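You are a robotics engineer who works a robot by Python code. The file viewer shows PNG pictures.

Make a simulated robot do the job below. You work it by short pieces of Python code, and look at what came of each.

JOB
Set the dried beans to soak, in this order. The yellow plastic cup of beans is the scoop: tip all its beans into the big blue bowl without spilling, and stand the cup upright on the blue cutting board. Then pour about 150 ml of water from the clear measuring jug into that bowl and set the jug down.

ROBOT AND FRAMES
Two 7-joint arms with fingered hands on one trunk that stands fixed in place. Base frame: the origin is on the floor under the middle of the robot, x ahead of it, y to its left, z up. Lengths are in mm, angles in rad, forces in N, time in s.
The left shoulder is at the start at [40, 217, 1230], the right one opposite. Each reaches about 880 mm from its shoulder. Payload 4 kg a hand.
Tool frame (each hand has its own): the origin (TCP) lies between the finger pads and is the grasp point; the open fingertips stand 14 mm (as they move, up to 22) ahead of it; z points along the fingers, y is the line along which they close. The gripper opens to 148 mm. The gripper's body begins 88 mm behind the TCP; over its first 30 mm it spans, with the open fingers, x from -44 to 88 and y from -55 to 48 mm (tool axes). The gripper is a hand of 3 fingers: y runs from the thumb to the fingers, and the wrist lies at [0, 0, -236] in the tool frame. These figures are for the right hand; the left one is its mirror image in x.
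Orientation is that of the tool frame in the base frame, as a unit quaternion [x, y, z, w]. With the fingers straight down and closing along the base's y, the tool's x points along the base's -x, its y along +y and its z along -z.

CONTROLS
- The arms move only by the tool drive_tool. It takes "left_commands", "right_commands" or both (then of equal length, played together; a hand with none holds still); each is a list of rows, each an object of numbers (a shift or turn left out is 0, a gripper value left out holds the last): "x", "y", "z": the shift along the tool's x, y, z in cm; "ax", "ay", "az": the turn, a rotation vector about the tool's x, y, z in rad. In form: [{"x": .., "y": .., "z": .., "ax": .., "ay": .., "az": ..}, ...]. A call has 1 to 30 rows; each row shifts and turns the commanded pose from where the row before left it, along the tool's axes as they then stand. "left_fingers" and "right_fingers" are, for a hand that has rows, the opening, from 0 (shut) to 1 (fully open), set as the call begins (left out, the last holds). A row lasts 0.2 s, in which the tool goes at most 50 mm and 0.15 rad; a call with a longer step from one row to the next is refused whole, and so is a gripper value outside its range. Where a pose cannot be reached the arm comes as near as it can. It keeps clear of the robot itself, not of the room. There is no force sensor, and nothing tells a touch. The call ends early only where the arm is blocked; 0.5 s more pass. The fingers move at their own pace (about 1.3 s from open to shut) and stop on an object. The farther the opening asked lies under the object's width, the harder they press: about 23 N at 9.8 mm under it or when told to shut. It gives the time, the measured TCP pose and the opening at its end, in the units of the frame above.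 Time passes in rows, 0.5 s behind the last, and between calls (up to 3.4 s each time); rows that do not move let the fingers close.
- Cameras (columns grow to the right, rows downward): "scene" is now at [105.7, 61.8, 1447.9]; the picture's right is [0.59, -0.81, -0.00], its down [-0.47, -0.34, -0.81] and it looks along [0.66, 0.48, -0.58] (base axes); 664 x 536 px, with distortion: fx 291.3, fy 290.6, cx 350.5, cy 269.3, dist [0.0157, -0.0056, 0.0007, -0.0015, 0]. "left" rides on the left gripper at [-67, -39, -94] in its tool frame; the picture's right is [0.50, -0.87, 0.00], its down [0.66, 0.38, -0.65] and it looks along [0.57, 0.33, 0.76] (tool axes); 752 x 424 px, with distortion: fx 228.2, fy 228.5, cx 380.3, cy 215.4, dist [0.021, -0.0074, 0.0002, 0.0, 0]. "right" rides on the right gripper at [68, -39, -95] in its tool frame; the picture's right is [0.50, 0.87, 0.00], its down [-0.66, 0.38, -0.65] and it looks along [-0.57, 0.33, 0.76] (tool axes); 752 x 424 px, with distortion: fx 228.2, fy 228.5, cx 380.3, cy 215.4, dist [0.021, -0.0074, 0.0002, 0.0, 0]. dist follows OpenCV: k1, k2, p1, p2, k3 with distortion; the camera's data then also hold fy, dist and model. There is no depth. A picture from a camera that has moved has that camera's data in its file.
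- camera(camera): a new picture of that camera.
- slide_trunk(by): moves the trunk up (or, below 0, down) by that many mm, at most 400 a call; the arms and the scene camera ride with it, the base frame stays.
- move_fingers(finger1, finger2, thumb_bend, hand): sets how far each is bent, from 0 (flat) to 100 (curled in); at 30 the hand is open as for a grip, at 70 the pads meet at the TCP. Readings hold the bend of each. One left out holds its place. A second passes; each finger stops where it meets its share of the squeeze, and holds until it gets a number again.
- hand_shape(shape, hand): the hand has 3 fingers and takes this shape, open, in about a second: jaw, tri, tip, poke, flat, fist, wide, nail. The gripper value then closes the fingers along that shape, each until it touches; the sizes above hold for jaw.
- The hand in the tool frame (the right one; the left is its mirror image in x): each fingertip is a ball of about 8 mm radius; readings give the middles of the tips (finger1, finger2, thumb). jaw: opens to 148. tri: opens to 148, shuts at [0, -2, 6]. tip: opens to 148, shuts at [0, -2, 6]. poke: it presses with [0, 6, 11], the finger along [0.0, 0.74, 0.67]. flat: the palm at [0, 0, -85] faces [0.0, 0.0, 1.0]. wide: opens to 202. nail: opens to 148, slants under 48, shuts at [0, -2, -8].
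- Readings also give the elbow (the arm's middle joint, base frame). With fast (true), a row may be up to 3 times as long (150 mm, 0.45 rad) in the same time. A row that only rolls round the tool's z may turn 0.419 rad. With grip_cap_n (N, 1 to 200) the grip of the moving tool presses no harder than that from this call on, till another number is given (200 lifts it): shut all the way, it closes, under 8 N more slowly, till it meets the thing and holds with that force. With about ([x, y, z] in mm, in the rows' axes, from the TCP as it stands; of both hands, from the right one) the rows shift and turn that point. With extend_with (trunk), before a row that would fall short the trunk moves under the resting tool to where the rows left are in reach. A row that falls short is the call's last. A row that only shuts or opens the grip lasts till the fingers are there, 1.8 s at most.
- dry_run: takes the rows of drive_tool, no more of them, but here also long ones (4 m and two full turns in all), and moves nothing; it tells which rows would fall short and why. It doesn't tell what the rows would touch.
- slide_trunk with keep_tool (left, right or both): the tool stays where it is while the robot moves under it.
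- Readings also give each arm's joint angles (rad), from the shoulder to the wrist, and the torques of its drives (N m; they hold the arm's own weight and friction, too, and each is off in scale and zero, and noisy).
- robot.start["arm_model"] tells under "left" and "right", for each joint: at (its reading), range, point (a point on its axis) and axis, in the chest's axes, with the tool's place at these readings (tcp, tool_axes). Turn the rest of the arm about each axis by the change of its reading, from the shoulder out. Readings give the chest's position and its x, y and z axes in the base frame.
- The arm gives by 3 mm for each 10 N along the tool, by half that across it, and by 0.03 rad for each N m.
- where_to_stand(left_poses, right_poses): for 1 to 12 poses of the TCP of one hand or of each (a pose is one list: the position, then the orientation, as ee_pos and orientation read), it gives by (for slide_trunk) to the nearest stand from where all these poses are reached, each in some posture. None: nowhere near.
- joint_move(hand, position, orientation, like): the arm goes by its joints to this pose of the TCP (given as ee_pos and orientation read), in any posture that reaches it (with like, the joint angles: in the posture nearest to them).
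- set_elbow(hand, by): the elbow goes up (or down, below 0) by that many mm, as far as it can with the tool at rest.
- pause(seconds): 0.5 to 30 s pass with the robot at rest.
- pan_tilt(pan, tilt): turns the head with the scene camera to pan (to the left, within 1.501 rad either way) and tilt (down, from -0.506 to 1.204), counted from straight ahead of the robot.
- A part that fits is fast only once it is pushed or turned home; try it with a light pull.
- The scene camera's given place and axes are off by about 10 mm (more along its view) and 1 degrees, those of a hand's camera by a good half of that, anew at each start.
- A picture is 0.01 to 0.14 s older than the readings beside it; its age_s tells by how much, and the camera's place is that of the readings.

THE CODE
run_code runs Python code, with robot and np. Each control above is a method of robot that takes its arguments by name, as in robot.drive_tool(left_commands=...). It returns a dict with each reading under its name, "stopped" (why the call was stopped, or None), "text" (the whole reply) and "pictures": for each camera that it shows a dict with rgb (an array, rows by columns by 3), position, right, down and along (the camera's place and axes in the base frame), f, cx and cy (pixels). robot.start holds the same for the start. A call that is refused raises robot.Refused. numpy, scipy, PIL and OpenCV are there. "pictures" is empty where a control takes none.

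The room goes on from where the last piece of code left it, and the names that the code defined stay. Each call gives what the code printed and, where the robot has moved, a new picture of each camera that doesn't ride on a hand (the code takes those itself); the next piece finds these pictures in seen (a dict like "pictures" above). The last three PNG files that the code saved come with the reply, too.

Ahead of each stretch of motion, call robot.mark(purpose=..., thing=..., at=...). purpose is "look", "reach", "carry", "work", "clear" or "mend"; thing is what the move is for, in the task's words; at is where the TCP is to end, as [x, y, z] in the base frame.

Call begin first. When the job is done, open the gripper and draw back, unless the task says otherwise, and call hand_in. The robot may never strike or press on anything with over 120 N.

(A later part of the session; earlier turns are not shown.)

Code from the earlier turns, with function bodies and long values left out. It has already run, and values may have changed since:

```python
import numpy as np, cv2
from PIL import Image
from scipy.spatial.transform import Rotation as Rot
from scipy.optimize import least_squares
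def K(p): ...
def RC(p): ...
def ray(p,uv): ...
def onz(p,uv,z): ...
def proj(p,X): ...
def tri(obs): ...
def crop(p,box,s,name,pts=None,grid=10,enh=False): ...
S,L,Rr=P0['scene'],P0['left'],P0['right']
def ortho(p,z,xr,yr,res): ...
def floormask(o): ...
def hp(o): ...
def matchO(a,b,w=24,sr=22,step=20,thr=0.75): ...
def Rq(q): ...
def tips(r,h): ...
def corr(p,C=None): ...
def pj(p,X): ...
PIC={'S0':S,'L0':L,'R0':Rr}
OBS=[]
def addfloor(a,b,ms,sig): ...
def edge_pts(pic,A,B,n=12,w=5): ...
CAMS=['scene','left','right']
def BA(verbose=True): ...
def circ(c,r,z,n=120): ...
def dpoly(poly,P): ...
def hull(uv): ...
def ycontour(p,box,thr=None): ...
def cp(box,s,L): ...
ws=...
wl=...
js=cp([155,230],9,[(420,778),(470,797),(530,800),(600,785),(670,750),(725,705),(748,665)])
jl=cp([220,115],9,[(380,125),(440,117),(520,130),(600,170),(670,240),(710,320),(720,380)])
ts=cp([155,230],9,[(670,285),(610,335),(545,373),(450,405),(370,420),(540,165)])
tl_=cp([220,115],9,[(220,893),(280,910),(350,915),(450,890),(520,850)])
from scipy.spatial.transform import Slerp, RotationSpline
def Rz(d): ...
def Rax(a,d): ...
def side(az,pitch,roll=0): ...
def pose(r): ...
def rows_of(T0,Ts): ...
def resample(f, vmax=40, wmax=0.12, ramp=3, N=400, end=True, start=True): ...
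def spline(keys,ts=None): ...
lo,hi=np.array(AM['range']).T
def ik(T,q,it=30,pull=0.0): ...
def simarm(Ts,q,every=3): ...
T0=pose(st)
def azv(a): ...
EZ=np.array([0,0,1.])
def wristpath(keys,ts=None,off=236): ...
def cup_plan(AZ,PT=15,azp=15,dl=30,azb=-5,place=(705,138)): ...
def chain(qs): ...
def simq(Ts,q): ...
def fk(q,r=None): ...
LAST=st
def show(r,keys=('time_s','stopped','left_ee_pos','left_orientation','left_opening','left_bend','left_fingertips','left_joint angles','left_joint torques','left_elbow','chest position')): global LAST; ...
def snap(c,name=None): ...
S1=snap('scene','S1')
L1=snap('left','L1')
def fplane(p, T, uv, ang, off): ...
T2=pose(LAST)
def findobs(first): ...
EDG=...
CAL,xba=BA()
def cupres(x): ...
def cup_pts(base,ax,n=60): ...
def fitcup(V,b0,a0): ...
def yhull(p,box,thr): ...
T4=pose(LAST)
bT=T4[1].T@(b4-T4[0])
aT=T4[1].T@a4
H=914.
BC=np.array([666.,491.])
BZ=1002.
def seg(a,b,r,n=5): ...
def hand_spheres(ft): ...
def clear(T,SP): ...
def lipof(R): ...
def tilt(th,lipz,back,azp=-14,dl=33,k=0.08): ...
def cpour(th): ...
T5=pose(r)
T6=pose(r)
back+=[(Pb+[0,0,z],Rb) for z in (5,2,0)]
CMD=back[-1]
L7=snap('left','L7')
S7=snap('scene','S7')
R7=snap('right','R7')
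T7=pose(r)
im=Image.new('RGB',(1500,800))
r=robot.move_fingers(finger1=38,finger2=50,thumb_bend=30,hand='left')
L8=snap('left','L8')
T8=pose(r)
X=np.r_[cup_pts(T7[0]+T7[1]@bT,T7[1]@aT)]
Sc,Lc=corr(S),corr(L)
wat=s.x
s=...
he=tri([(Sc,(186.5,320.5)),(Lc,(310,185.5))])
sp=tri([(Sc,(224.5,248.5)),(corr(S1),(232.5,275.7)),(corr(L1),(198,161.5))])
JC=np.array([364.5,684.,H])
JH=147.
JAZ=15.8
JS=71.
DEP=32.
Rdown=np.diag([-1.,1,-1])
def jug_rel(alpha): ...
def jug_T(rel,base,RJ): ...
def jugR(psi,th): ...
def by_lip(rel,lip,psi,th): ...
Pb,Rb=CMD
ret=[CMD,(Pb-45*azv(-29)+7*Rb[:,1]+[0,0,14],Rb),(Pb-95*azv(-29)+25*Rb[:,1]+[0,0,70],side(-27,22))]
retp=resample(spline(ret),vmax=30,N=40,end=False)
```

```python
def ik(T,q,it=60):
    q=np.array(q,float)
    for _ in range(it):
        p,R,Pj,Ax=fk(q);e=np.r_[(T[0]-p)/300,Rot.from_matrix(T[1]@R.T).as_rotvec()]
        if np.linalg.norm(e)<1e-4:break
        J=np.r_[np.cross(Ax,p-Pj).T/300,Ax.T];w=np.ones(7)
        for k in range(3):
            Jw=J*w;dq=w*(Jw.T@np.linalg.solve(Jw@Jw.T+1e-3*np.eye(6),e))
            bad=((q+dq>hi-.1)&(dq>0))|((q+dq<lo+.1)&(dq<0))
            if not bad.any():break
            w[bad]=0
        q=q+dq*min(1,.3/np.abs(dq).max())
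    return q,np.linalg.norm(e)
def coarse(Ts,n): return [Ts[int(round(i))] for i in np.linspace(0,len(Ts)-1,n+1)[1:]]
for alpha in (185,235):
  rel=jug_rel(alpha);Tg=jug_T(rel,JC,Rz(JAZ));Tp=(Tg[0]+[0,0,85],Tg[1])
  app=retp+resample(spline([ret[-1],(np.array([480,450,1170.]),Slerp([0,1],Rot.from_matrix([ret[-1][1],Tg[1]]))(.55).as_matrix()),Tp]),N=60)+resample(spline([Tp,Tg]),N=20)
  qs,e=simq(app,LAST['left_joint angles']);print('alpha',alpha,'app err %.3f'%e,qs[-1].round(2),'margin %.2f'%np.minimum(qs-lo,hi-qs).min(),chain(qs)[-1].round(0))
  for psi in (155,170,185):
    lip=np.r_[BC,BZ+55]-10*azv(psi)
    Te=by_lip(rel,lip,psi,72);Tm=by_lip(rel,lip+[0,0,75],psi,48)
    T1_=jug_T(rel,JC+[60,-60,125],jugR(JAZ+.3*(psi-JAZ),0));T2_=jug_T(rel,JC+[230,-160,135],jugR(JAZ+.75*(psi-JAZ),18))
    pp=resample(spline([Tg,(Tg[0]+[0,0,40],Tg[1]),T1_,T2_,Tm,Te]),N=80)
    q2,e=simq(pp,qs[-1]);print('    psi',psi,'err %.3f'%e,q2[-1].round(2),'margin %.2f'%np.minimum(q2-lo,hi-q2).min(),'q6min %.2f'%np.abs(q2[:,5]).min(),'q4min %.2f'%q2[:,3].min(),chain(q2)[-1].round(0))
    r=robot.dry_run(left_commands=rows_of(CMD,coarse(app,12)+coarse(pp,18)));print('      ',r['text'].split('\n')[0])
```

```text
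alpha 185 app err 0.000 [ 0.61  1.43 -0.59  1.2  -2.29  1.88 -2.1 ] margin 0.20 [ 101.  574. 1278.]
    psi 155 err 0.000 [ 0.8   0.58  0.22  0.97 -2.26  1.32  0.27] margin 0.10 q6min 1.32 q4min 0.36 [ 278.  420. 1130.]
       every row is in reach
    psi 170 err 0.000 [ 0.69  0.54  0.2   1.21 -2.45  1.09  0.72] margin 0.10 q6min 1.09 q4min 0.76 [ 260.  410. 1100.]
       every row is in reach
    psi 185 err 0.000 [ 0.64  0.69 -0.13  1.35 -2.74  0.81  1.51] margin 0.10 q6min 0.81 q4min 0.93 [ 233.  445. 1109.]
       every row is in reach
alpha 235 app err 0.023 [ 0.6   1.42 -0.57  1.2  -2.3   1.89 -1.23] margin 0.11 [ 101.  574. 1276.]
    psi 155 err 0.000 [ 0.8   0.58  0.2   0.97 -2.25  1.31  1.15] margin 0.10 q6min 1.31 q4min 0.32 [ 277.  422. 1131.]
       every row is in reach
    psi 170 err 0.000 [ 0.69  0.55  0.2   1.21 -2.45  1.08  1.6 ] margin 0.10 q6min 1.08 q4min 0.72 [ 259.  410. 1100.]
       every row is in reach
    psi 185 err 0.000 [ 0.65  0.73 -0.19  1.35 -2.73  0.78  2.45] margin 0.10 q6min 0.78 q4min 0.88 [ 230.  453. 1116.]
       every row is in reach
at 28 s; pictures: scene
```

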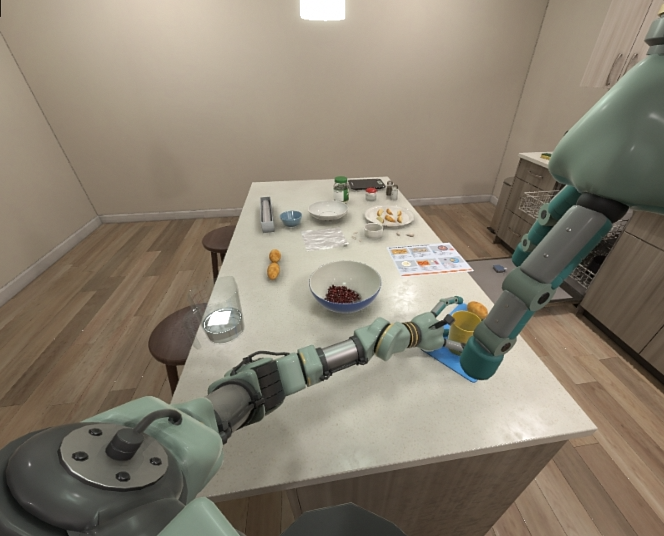

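```python
ALPHA=184
rel=jug_rel(ALPHA);Tg=jug_T(rel,JC,Rz(JAZ));Tp=(Tg[0]+[0,0,100],Tg[1])
b8,a8,e=fitcup([(corr(L8),yhull(L8,(295,65,490,275),.33))],T7[0]+T7[1]@bT,EZ);print('cup now',b8,a8,e)
def cylclear(T,SP,c,r0,r1,h):
    W=SP[:,:3]@T[1].T+T[0];rr=np.linalg.norm(W[:,:2]-c[:2],axis=1);z=W[:,2]-c[2];zc=np.clip(z,0,h)
    return (np.hypot(np.maximum(rr-(r0+(r1-r0)*zc/h),0),z-zc)-SP[:,3]).min()
SPh=hand_spheres(LAST['left_fingertips'])
R2_=side(-27,20)
keys=[CMD,(Pb-40*azv(-29)+6*Rb[:,1]+[0,0,14],Rb),(Pb-100*azv(-29)+25*Rb[:,1]+[0,0,65],R2_),(np.array([470,440,1150.]),Slerp([0,1],Rot.from_matrix([R2_,Tg[1]]))(.55).as_matrix()),(np.array([380,640,1150.]),Slerp([0,1],Rot.from_matrix([R2_,Tg[1]]))(.95).as_matrix()),Tp]
swing=resample(spline(keys),vmax=40,wmax=.12,ramp=4)
print(len(swing),'cup',[round(cylclear(T,SPh,b8,26.3,36,100)) for T in [CMD]+swing[:10]],'bowl/counter',[round(clear(T,SPh)[0]) for T in swing],'jug',[round(cylclear(T,SPh,JC,60,75,147)) for T in swing[-8:]])
q=simarm(swing,LAST['left_joint angles'])
r=robot.dry_run(left_commands=rows_of(CMD,swing+[Tg]));print(r['text'])
```

```text
cup now [697.90262666 132.40339588 917.50130096] [-0.03059948 -0.01076563  0.99947375] 0.48566114699890983
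21 cup [3, 6, 14, 31, 42, 65, 96, 129, 163, 196, 229] bowl/counter [11, 16, 27, 52, 78, 98, 94, 99, 108, 121, 136, 152, 161, 165, 174, 187, 194, 205, 209, 202, 199] jug [108, 84, 68, 67, 70, 63, 55, 52]
0 [698. 155. 980.] [ 0.59  0.52 -0.73  1.41 -2.49  0.33 -1.64] elbow [ 240.  381. 1061.] err 0.000
3 [ 647.  200. 1020.] [ 0.47  0.68 -0.59  1.72 -2.6   0.54 -1.57] elbow [ 195.  432. 1068.] err 0.000
6 [ 583.  277. 1085.] [ 0.46  0.96 -0.47  2.05 -2.62  0.97 -1.43] elbow [ 161.  508. 1135.] err 0.000
9 [ 518.  363. 1134.] [ 0.55  1.26 -0.4   2.14 -2.38  1.31 -1.36] elbow [ 127.  560. 1231.] err 0.000
12 [ 458.  462. 1150.] [ 0.58  1.5  -0.39  2.   -2.12  1.53 -1.49] elbow [  85.  579. 1303.] err 0.000
15 [ 408.  570. 1150.] [ 0.68  1.51 -0.42  1.67 -2.25  1.99 -1.87] elbow [  83.  579. 1311.] err 0.000
18 [ 371.  665. 1141.] [ 0.91  1.44 -0.57  1.29 -2.62  2.36 -2.34] elbow [ 106.  575. 1302.] err 0.000
20 [ 364.  684. 1129.] [ 0.92  1.43 -0.59  1.2  -2.65  2.34 -2.39] elbow [ 110.  574. 1299.] err 0.000
every row is in reach
left fingertips at the last pose, as now bent (base frame): [[407.0, 736.0, 1024.0], [320.0, 692.0, 1023.0], [394.0, 603.0, 1024.0]]
at 28 s; pictures: scene
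```

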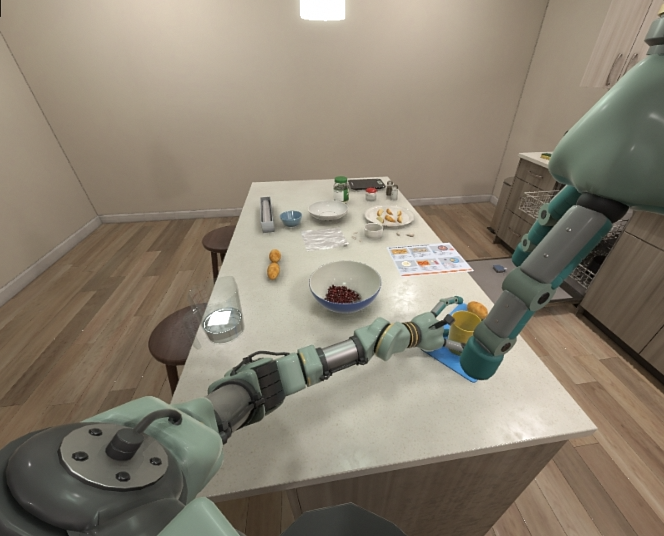

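```python
robot.mark(purpose='reach',thing='clear measuring jug',at=Tg[0].round(0).tolist())
r=robot.drive_tool(left_commands=rows_of(CMD,swing));show(r);CMD=swing[-1];print(CMD[0],Rot.from_matrix(CMD[1]).as_quat())
L9=snap('left','L9');S9=snap('scene','S9');R9=snap('right','R9');T9=pose(r)
X=np.r_[circ(JC,57.5,H+JH,60),circ(JC,50,H+46.2,60),circ(JC,47,H,30)]
crop(L9,(0,0,752,424),2,'a.png',grid=50,pts=pj(corr(L9),X))
crop(L9,(270,90,490,310),5,'b.png',grid=20,enh=True)
im=Image.new('RGB',(1500,800))
im.paste(crop(S9,(165,230,285,350),6,None),(0,0));im.paste(crop(R9,(290,160,490,300),4,None),(730,0));im.save('c.png')
```

```text
time_s 33.1
stopped None
left_ee_pos [363.4, 684.5, 1131.4]
left_orientation [-0.172, 0.985, 0.0, 0.001]
left_opening 116.5
left_bend [38.0, 50.0, 31.0]
left_fingertips [[-58.4, 34.5, 6.3], [39.2, 21.8, 6.4], [0.3, -84.0, 6.1]]
left_joint angles [0.976, 1.435, -0.66, 1.206, -2.616, 2.32, -2.372]
left_joint torques [12.18, 9.62, 4.71, 1.04, -0.18, 0.26, -0.1]
left_elbow [107.6, 577.5, 1304.4]
chest position [5.0, 3.1, 1319.0]
[ 364.5  684.  1129. ] [-1.71929100e-01  9.85109326e-01  7.58941521e-19 -3.90312782e-18]
at 33 s; pictures: scene, a.png, b.png, c.png
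```

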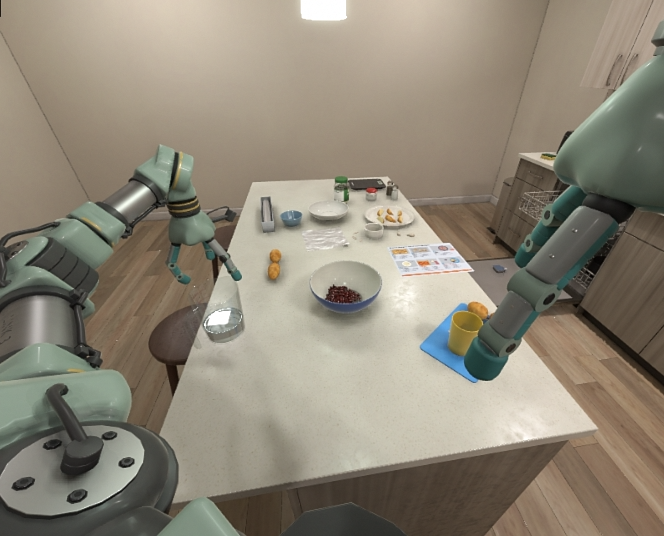

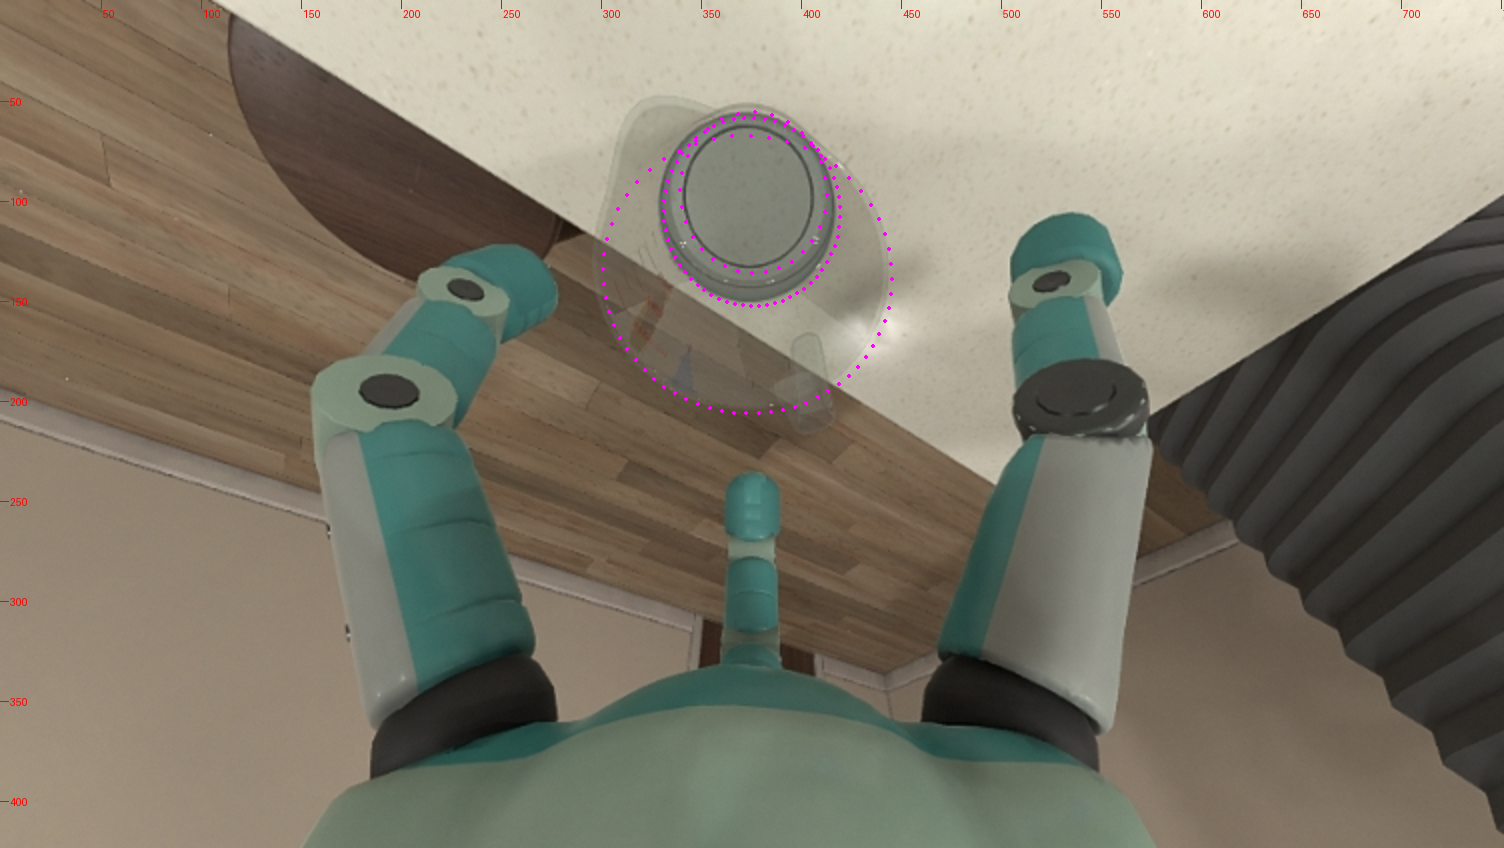

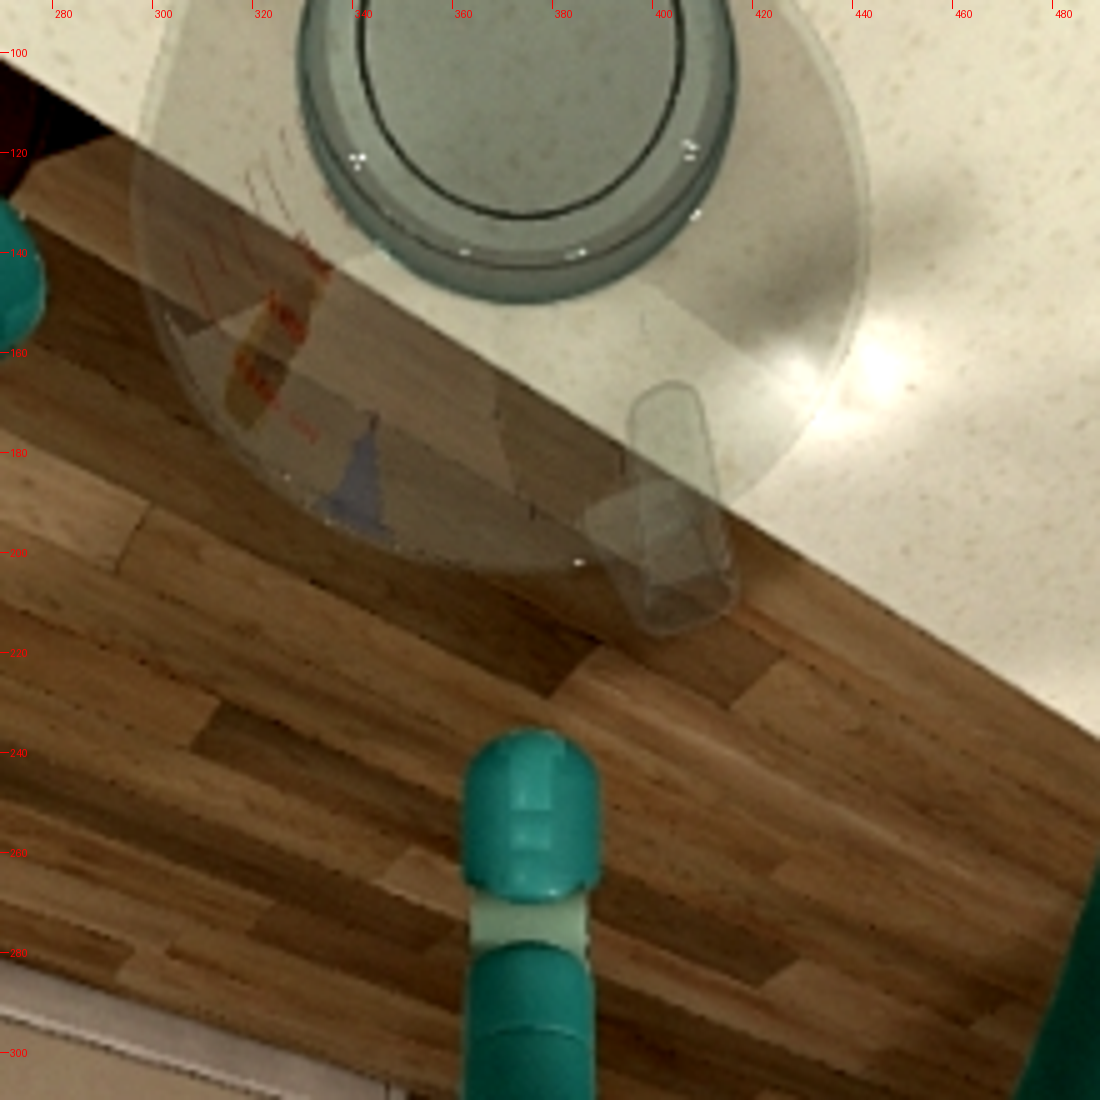

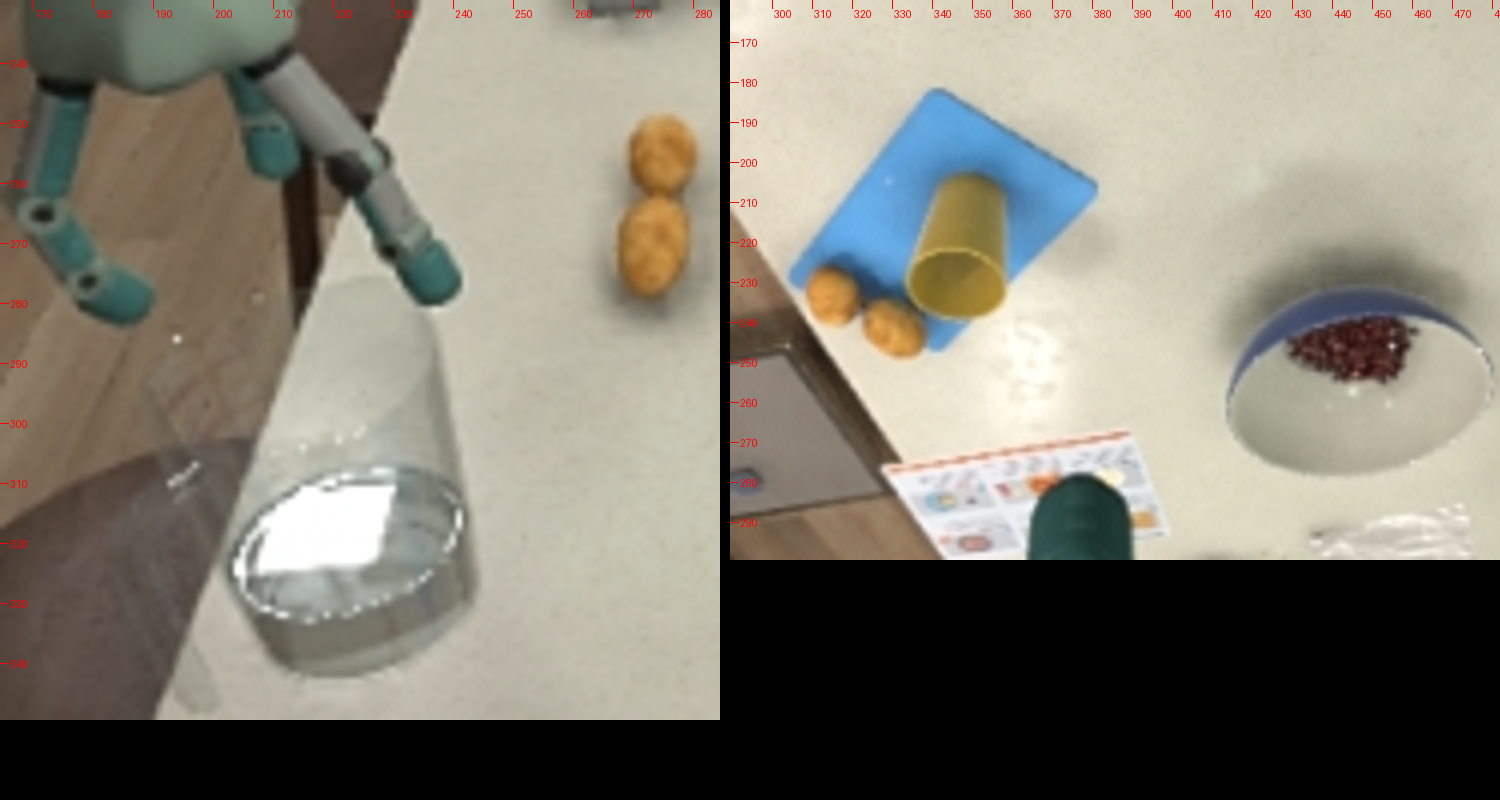

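```python
for n,T in [('L0',T0),('L2',T2),('L4',T4),('L5',T5),('L6',T6),('L7',T7),('L8',T8),('L9',T9)]:
    p=PIC[n];print(n,(T[1].T@(p['position']-T[0])).round(1),(T[1].T@p['along']).round(4),(T[1].T@p['right']).round(4))
crop(L9,(285,38,455,225),7,'a.png',grid=10,enh=True)
crop(S9,(180,270,252,352),12,'b.png',grid=10,enh=True)
```

```text
L0 [-65.3 -38.5 -96. ] [0.567  0.3249 0.7569] [ 0.4996 -0.8663 -0.0024]
L2 [-69.4 -38.3 -94.9] [0.566  0.3259 0.7571] [ 4.995e-01 -8.663e-01 -5.000e-04]
L4 [-66.8 -38.3 -94.4] [0.5646 0.3258 0.7583] [ 4.996e-01 -8.663e-01  1.000e-04]
L5 [-65.4 -39.3 -96.3] [0.5666 0.3273 0.7562] [ 4.997e-01 -8.661e-01  5.000e-04]
L6 [-66.8 -37.  -94.3] [0.566  0.3281 0.7563] [ 0.5003 -0.8658  0.0011]
L7 [-67.4 -40.5 -95.4] [0.5679 0.328  0.7549] [ 0.5011 -0.8654 -0.001 ]
L8 [-67.3 -40.5 -95.3] [0.5683 0.3279 0.7546] [ 0.5011 -0.8654 -0.0013]
L9 [-67.1 -38.9 -93.9] [0.5649 0.3285 0.7569] [ 5.034e-01 -8.641e-01 -7.000e-04]
at 33 s; pictures: a.png, b.png
```

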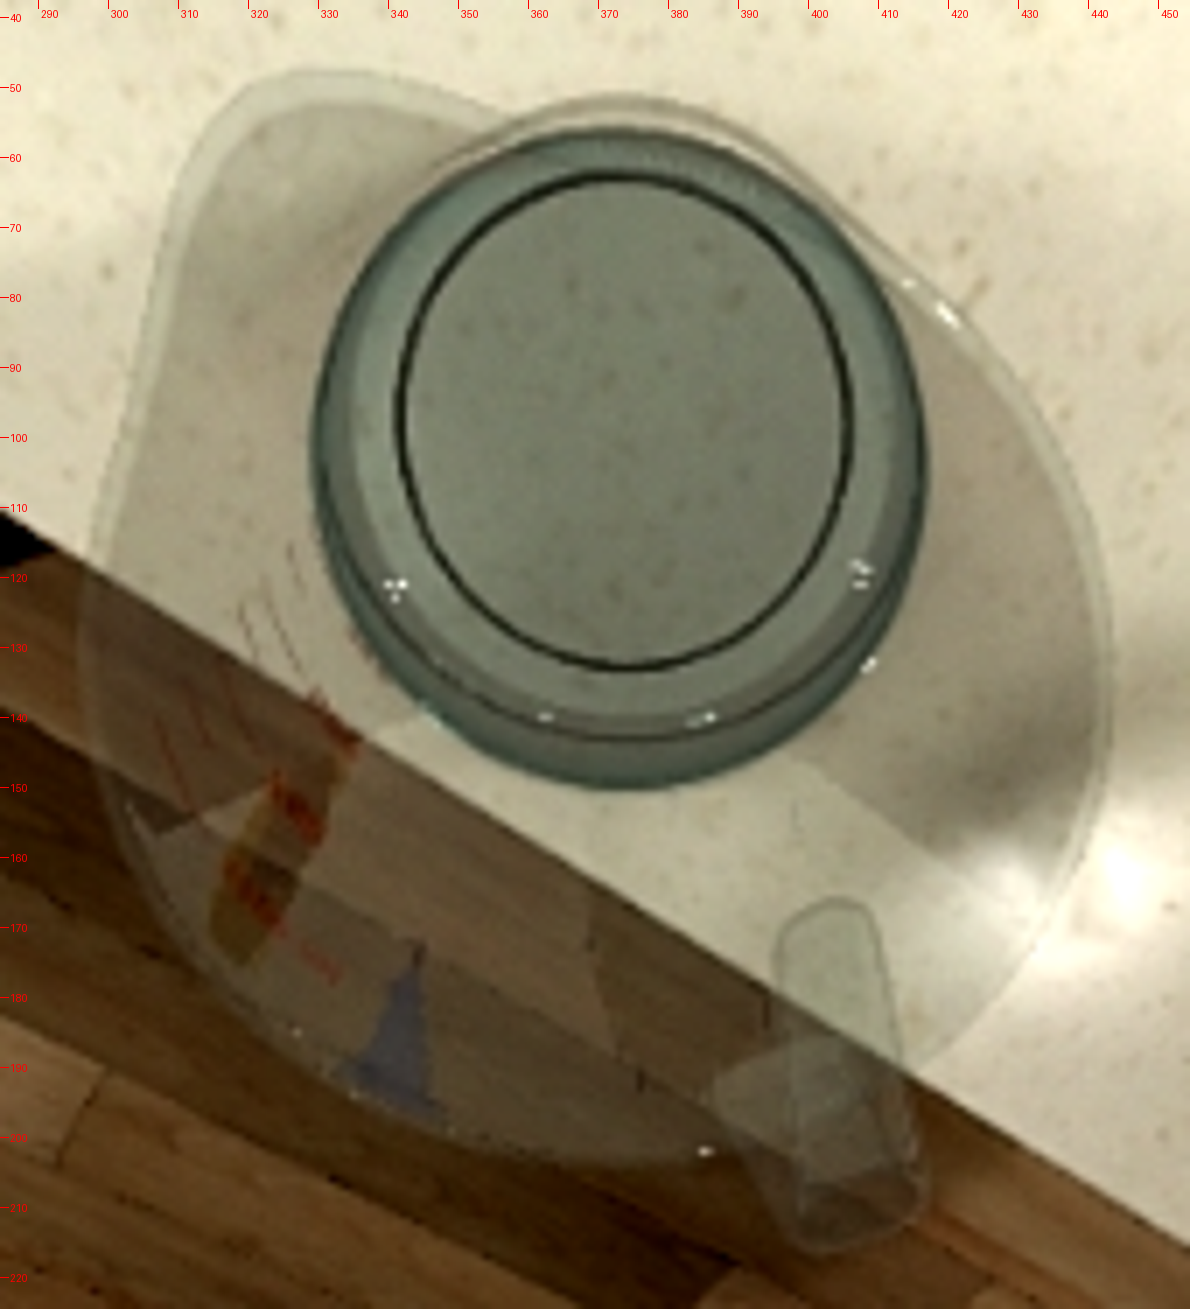

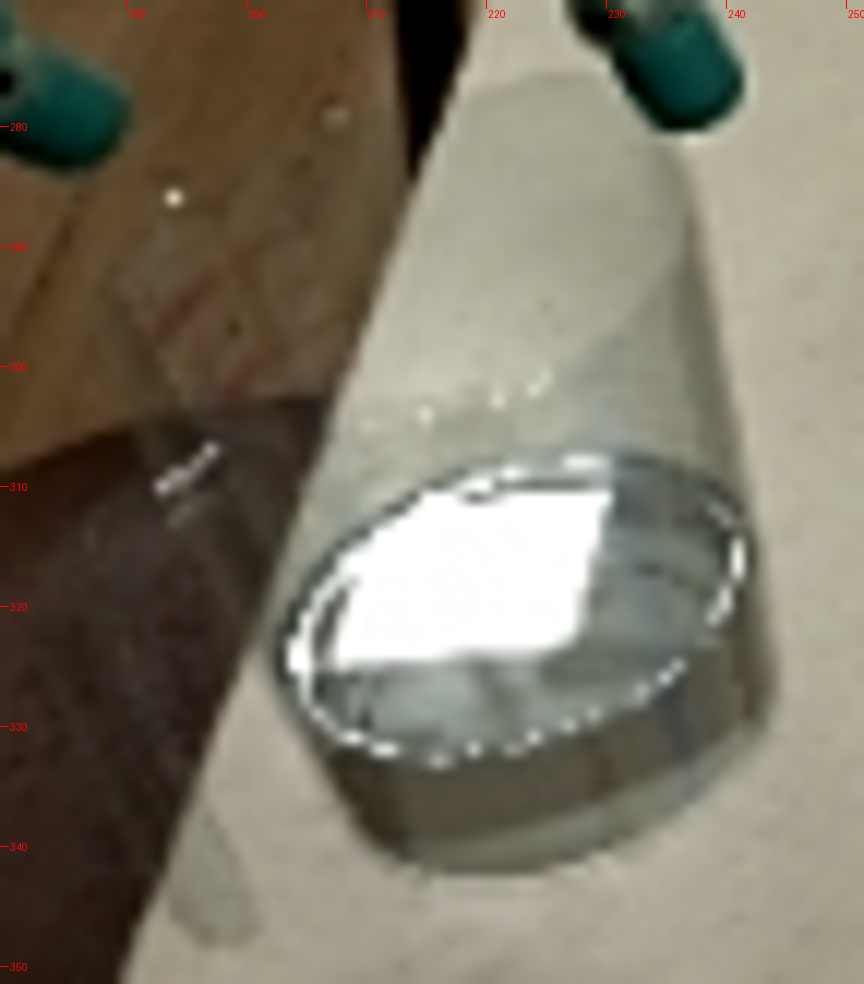

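```python
findobs((620.7,404.2))[2].extend([('L5',(684.2,154.7),.6)])
findobs((456.8,308))[2].extend([('L5',(507.3,136.1),.4),('L3',(326.3,107.7),.4)])
findobs((323.5,224.3))[2].extend([('L5',(565.5,142.5),.5),('L3',(376.8,61.7),.4),('L8',(472.3,163.5),.5)])
findobs((479.7,249.5))[2].extend([('L8',(265.5,145.3),.8),('L3',(259.2,99.3),.8)]) if False else None
EDG+=[('left','L9',edge_pts('L9',(122,5),(228,67),5,4)),('left','L9',edge_pts('L9',(425,199),(490,238),4,4)),('near','L9',edge_pts('L9',(585,200),(745,103),6,4)),
('right','L5',edge_pts('L5',(436,6),(488,37),3,4)),('right','L5',edge_pts('L5',(572,88),(676,149),4,4)),('near','L5',edge_pts('L5',(681,170),(635,412),6,4)),
('right','L8',edge_pts('L8',(445,78),(625,4),6,4)),('near','L3',edge_pts('L3',(570,10),(747,245),6,4))]
# drop the two potato centroids seen at a slant
OBS[:]=[o for o in OBS if tuple(o[2][0][1]) not in((269.5,248.5),(271.3,234.5))]
def BA2():
    used=sorted({a for o in OBS for a,_,_ in o[2]}|{e[1] for e in EDG});nu=len(used)
    X0=[]
    for kind,pr,ob in OBS:
        if kind=='known':X0.append(pr[0])
        elif kind=='floor':X0.append(onz(PIC[ob[0][0]],ob[0][1],0))
        else:X0.append(tri([(corr(PIC[a]),uv) for a,uv,s in ob])[0])
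    x0=np.r_[xba[:24],np.zeros(6*nu),np.ravel(X0)];sc=np.array([1,1,1,.001,.001,.001])
    def cams(x):
        C={c:x[6*i:6*i+6]*sc for i,c in enumerate(CAMS)}
        return C,{k:corr(PIC[k],{PIC[k]['cam']:C[PIC[k]['cam']]+x[24+6*i:30+6*i]*sc}) for i,k in enumerate(used)}
    NE=[cv2.undistortPoints(uvs.reshape(-1,1,2),K(PIC[a]),PIC[a]['dist']).reshape(-1,2) for e,a,uvs in EDG]
    def res(x):
        C,Q=cams(x);Hh,t,th=x[18:21];r=[]
        r+=list(x[0:6]/np.array([5,5,8,10,10,10]))+list(x[6:12]/np.array([3,3,5,6,6,6]))+list(x[12:18]/np.array([3,3,5,6,6,6]))+[(t-5)/2]
        r+=list((x[24:24+6*nu].reshape(-1,6)/np.array([.8,.8,.8,1.2,1.2,1.2])).ravel())
        for (kind,pr,ob),X in zip(OBS,x[24+6*nu:].reshape(-1,3)):
            for a,uv,s in ob:r+=list((pj(Q[a],X)[0]-uv)/s)
            if kind=='floor':r.append(X[2]/.5)
            if kind=='top':r.append((X[2]-Hh)/.5)
            if kind=='board':r.append((X[2]-Hh-t)/.7)
            if kind=='known':r+=list((X-pr[0])/pr[1])
        u=np.array([np.cos(th),np.sin(th),0]);v=np.array([-np.sin(th),np.cos(th),0])
        for (e,a,uvs),n in zip(EDG,NE):
            q=Q[a];d=np.c_[n,np.ones(len(n))]@RC(q);o=q['position']
            dr,P={'left':(u,v*(x[21]+310)),'right':(u,v*(x[22]-600)),'near':(v,u*(x[23]+350))}[e]
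            P=P+[0,0,Hh];N=np.cross(dr,P-o);Nc=RC(q)@N
            r+=list(d@N/np.hypot(Nc[0],Nc[1])*q['f']/0.5)
        return np.array(r)
    s=least_squares(res,x0,loss='soft_l1',x_scale='jac',max_nfev=15)
    x=s.x;cov=np.linalg.pinv(s.jac.T@s.jac)
    print('cost',s.cost,len(s.fun),'big',np.sort(np.abs(s.fun))[-6:].round(1))
    print(x[:18].reshape(3,6).round(1));print(np.sqrt(np.diag(cov))[:24].round(1));print('H,t,th,edges',x[18:24].round(3))
    return (*cams(x),x)
CAL,QQ,xba=BA2()
```

```text
cost 104.16594105793884 461 big [ 6.3  6.6  7.6  9.3 12.9 14.2]
[[ -0.5   3.3   0.1  -8.7  -3.    6.6]
 [  5.5   1.2 -12.5   9.   -3.4   6.4]
 [ -0.1  -3.7  -1.1   4.6  -2.5   8.1]]
[1.4 1.2 1.5 1.5 2.1 1.6 1.1 0.9 1.9 1.4 1.3 1.8 1.4 1.2 1.4 1.7 2.  1.6
 1.5 0.8 0.  1.6 2.4 1. ]
H,t,th,edges [ 9.14455e+02  4.80200e+00  7.88000e-01 -5.18500e+00  6.33200e+00
 -4.84800e+00]
at 33 s; pictures: none, as the robot has not moved
```

```python
H=914.4
def subedge(p,poly,w=2.0,mode='grad',sign=0):
    # refine points of a closed/open curve along its normals
    g=np.log(cv2.cvtColor(p['rgb'],cv2.COLOR_RGB2GRAY).astype(np.float32)+5);out=[]
    T=np.gradient(poly,axis=0);T/=np.linalg.norm(T,axis=1)[:,None]
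    for c,t in zip(poly,T):
        nn=np.array([-t[1],t[0]]);ks=np.arange(-w,w+.01,.1)
        pr=np.mean([cv2.remap(g,(c[0]+ks*nn[0]+o*t[0]).astype(np.float32)[None],(c[1]+ks*nn[1]+o*t[1]).astype(np.float32)[None],cv2.INTER_CUBIC)[0] for o in(-1.5,-.75,0,.75,1.5)],0)
        pr=cv2.GaussianBlur(pr[None],(0,0),3)[0]
        d=np.gradient(pr);d=np.abs(d) if sign==0 else sign*d
        if mode=='dark':d=-pr
        out.append(c+ks[d.argmax()]*nn)
    return np.array(out)
c9=lambda L_:cp([285,38],7,L_)
w9=c9([(310,440),(325,340),(375,245),(450,178),(540,137),(620,127),(720,145),(810,205),(880,295),(920,390),(928,470),(912,570),(865,665),(790,742),(700,782),(625,791),(530,776),(440,718),(365,630),(322,530)])
ro9=c9([(880,255),(960,312),(1030,400),(1085,510),(1112,640),(1108,760),(1080,870),(1010,985),(930,1060),(690,1163),(580,1163),(470,1145),(340,1090),(230,1000),(140,880),(90,740),(77,630),(92,520)])
ri9=c9([(940,318),(1010,395),(1070,520),(1096,640),(1094,740),(92,640),(105,540)])
b9=c9([(470,150),(540,108),(620,93),(700,105),(770,150)])
ring9=c9([(400,410),(420,310),(490,215),(620,177),(740,215),(825,320),(848,420),(825,530),(745,630),(630,668),(520,635),(435,540)])
c9s=lambda L_:cp([180,270],12,L_)
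ws9=c9s([(275,640),(310,575),(400,505),(500,465),(600,451),(690,470),(745,510),(755,560),(730,630),(660,690),(560,742),(450,768),(370,760),(300,715)])
js9=c9s([(370,848),(420,868),(490,876),(570,862),(660,820),(740,765),(775,710)])
L9c=QQ['L9'];S9c=corr(S9);Sc=QQ['S0'];Lc=QQ['L0'];S1c=corr(S1)
def jres(x,parts=False):
    c=x[:2];rw,zw,rt,h,t,rb,zb,rr,zr=x[2:]
    W=circ(c,rw,H+zw);Tp_=circ(c,rt,H+h);B=circ(c,rb,H+zb)
    R_=[dpoly(pj(L9c,W),w9)*1.5,dpoly(pj(Sc,W),ws),dpoly(pj(S9c,W),ws9),dpoly(pj(Lc,W),wl),
       dpoly(pj(L9c,Tp_),ro9),dpoly(pj(Sc,Tp_),ts[:5]),dpoly(pj(Lc,Tp_),tl_),dpoly(pj(L9c,circ(c,rt-t,H+h)),ri9),
       dpoly(pj(L9c,B),b9),dpoly(pj(Sc,B),js),dpoly(pj(S9c,B),js9),dpoly(pj(Lc,B),jl),dpoly(pj(L9c,circ(c,rr,H+zr)),ring9)]
    return R_ if parts else np.concatenate(R_)
s=least_squares(jres,[364.5,684,50,46,57,147,2.5,48,3,42,5],loss='soft_l1',f_scale=.5);jx=s.x
print(dict(zip('cx cy rw zw rt h t rb zb rr zr'.split(),jx.round(1))));print([ (round(a.mean(),2),round(a.std(),2)) for a in jres(jx,True)])
def oncone(p,uv,c,r0,k,far=True):
    o,d=ray(p,uv);o=o-[c[0],c[1],H]
    A=d[0]**2+d[1]**2-(k*d[2])**2;B=2*(o[0]*d[0]+o[1]*d[1]-(r0+k*o[2])*k*d[2]);C=o[0]**2+o[1]**2-(r0+k*o[2])**2
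    ts_=np.sort(np.roots([A,B,C]).real);X=o+d*(ts_[1] if far else ts_[0]);return X
kk=(jx[4]-jx[6]-jx[2])/(jx[5]-jx[3]);r0i=jx[2]-kk*jx[3];print('inner r0,k',r0i,kk)
for uv in c9([(158,715),(190,805),(182,680),(208,748),(228,670),(252,750),(240,605),(258,665),(260,575),(300,680),(290,545),(305,595),(325,722),(298,808),(255,895),(362,652)]):
    X=oncone(L9c,uv,jx[:2],r0i+jx[6],kk);print(uv.round(1),'z %.1f az %.0f'%(X[2],np.degrees(np.arctan2(X[1],X[0]))))
for nme,L_ in (('spout outer',[(125,420),(150,290),(170,200),(205,130),(260,80),(330,68),(420,78),(510,115)]),('spout inner',[(140,420),(170,290),(195,200),(230,140),(275,108),(330,103),(420,112),(490,135)])):
    print(nme,[(round(float(np.linalg.norm(X[:2]-jx[:2])),1),round(float(np.degrees(np.arctan2(*(X[:2]-jx[:2])[::-1]))))) for X in [onz(L9c,uv,H+jx[5]) for uv in c9(L_)]])
print('handle',[(round(float(np.linalg.norm(X[:2]-jx[:2])),1),round(float(np.degrees(np.arctan2(*(X[:2]-jx[:2])[::-1]))))) for X in [onz(L9c,uv,H+132) for uv in c9([(715,1095),(800,1045),(780,1230),(925,1195),(830,1255)])]])
print(tri([(Sc,(186.5,320.5)),(Lc,(310,185.5)),(L9c,c9([(828,925)])[0])]))
```

```text
{'cx': np.float64(364.5), 'cy': np.float64(686.2), 'rw': np.float64(50.4), 'zw': np.float64(43.5), 'rt': np.float64(59.3), 'h': np.float64(144.7), 't': np.float64(1.5), 'rb': np.float64(50.2), 'zb': np.float64(6.1), 'rr': np.float64(40.0), 'zr': np.float64(11.3)}
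[(np.float64(0.02), np.float64(0.57)), (np.float64(-0.1), np.float64(0.45)), (np.float64(0.14), np.float64(0.46)), (np.float64(-0.04), np.float64(0.53)), (np.float64(0.1), np.float64(0.42)), (np.float64(-0.0), np.float64(0.44)), (np.float64(-1.08), np.float64(0.42)), (np.float64(-0.03), np.float64(0.3)), (np.float64(-0.23), np.float64(0.5)), (np.float64(-0.09), np.float64(0.4)), (np.float64(-0.33), np.float64(0.47)), (np.float64(0.52), np.float64(0.37)), (np.float64(0.02), np.float64(0.33))]
inner r0,k 47.138957392234126 0.07402277678740268
[307.1 139.6] z 123.2 az 83
[311.6 152.5] z 123.8 az 95
[310.5 134.6] z 112.7 az 83
[314.2 144.4] z 111.8 az 93
[317.1 133.2] z 96.0 az 88
[320.5 144.6] z 99.3 az 99
[318.8 123.9] z 84.7 az 83
[321.4 132.5] z 84.8 az 92
[321.6 119.6] z 73.4 az 82
[327.4 134.6] z 72.3 az 100
[325.9 115.4] z 56.3 az 84
[328.1 122.5] z 55.9 az 92
[330.9 140.6] z 72.5 az 108
[327.1 152.9] z 97.2 az 110
[320.9 165.4] z 122.4 az 110
[336.2 130.6] z 44.5 az 109
spout outer [(60.2, 42), (64.4, 31), (68.1, 25), (70.3, 19), (71.1, 14), (69.6, 9), (66.8, 3), (62.9, -4)]
spout inner [(59.0, 41), (63.2, 30), (66.8, 23), (68.7, 18), (68.8, 14), (67.3, 10), (64.4, 3), (61.6, -2)]
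handle [(58.2, -175), (54.5, -160), (86.3, -173), (89.1, -158), (94.0, -169)]
(array([275.50164426, 660.05213023, 950.03535156]), [0.6, 1.1, 0.8])
at 33 s; pictures: none, as the robot has not moved
```

```python
JC=np.array([364.5,686.2,H]);JH=144.7;JAZ=15.;JS=70.;DEP=24.;ALPHA=186
rel=jug_rel(ALPHA);Tg=jug_T(rel,JC,Rz(JAZ))
Tgc=(Tg[0]+[0.5,-0.3,-1],Tg[1])
down=resample(spline([CMD,(Tgc[0]+[0,0,50],Tg[1]),Tgc]),vmax=19,ramp=2.5)
print([T[0].round(0) for T in down])
r=robot.dry_run(left_commands=rows_of(CMD,down));print(r['text'])
if 'every row is in reach' in r['text']:
    robot.mark(purpose='reach',thing='clear measuring jug',at=Tg[0].round(0).tolist())
    r=robot.drive_tool(left_commands=rows_of(CMD,down),left_fingers=1.0,grip_cap_n=200);show(r);CMD=down[-1];print(CMD[0],Rot.from_matrix(CMD[1]).as_quat())
    L10=snap('left','L10');S10=snap('scene','S10');R10=snap('right','R10');T10=pose(r)
    X=np.r_[circ(JC,59.3,H+JH,60),circ(JC,50.4,H+43.5,60)]
    crop(L10,(0,0,752,424),2,'a.png',grid=50,pts=pj(corr(L10),X))
    crop(S10,(165,240,265,355),8,'b.png')
```

```text
[array([ 365.,  684., 1125.]), array([ 365.,  685., 1114.]), array([ 365.,  686., 1098.]), array([ 365.,  686., 1082.]), array([ 365.,  686., 1066.]), array([ 365.,  686., 1049.]), array([ 365.,  686., 1039.]), array([ 365.,  686., 1034.])]
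every row is in reach
left fingertips at the last pose, as now bent (base frame): [[407.0, 739.0, 1029.0], [320.0, 693.0, 1029.0], [395.0, 608.0, 1029.0]]
time_s 35.0
stopped None
left_ee_pos [364.2, 687.7, 1034.7]
left_orientation [-0.179, 0.984, 0.0, 0.0]
left_opening 147.2
left_bend [30.0, 30.0, 30.0]
left_fingertips [[-70.8, 40.9, 6.4], [71.5, 40.7, 6.0], [-0.4, -81.3, 6.2]]
left_joint angles [0.635, 1.415, -0.583, 1.189, -2.328, 1.918, -2.122]
left_joint torques [11.2, 13.46, 5.51, 0.2, -0.11, 0.13, -0.08]
left_elbow [104.3, 574.0, 1279.5]
chest position [5.0, 3.2, 1319.0]
[ 365.   685.9 1034.1] [-0.18223553  0.98325491  0.          0.        ]
at 35 s; pictures: scene, a.png, b.png
```

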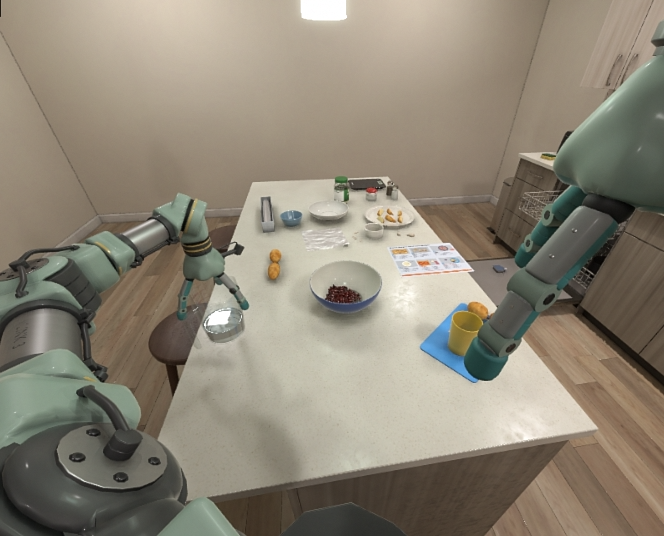

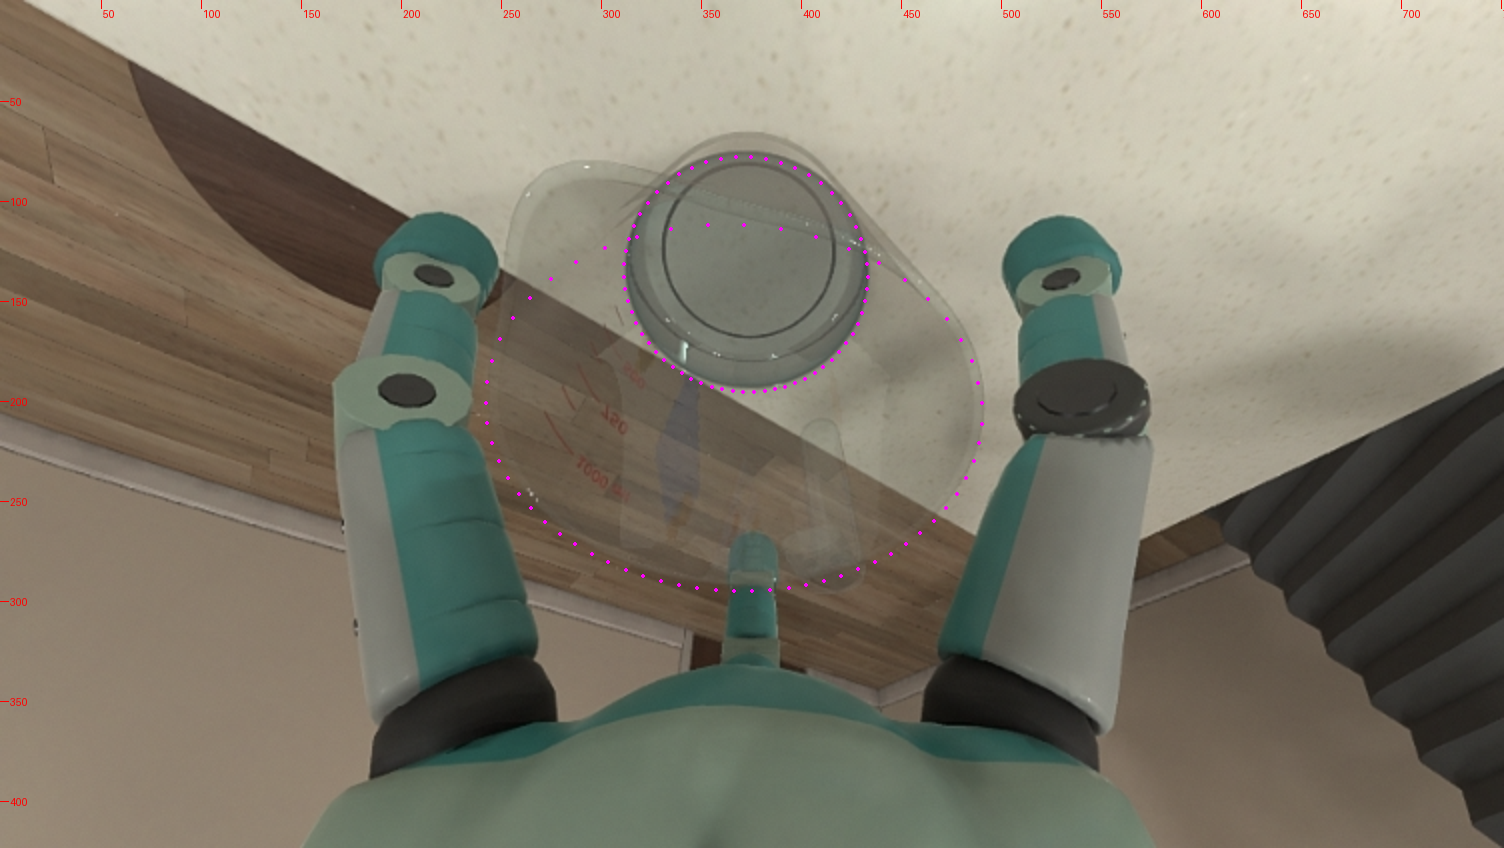

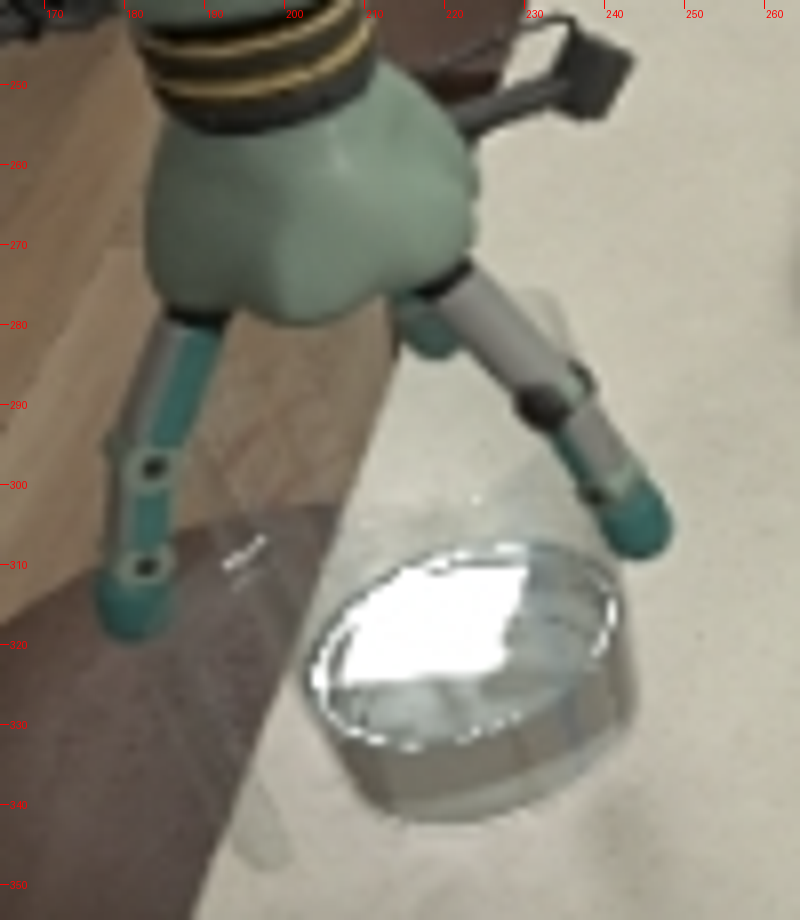

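```python
Z=dict(x=0,y=0,z=0)
r=robot.drive_tool(left_commands=[Z],left_fingers=0.0);show(r)
L11=snap('left','L11');S11=snap('scene','S11');T11=pose(r)
print([round(float(np.hypot(t[0],t[1])),1) for t in r['left_fingertips']])
crop(L11,(150,50,600,350),3,'a.png',grid=20)
crop(L10,(230,55,510,310),5,'b.png',grid=20,enh=True)
crop(S11,(165,240,265,355),8,'c.png')
```

```text
time_s 37.7
stopped None
left_ee_pos [364.5, 687.6, 1034.2]
left_orientation [-0.18, 0.984, 0.0, -0.001]
left_opening 110.6
left_bend [39.0, 41.0, 41.0]
left_fingertips [[-57.8, 32.6, 6.1], [53.6, 29.9, 5.7], [-0.5, -61.0, 6.1]]
left_joint angles [0.635, 1.414, -0.583, 1.189, -2.33, 1.918, -2.121]
left_joint torques [11.32, 14.34, 5.45, 0.97, -0.33, 0.09, -0.05]
left_elbow [104.5, 577.1, 1276.8]
chest position [5.0, 3.2, 1319.0]
[66.4, 61.4, 61.0]
at 38 s; pictures: scene, a.png, b.png, c.png
```

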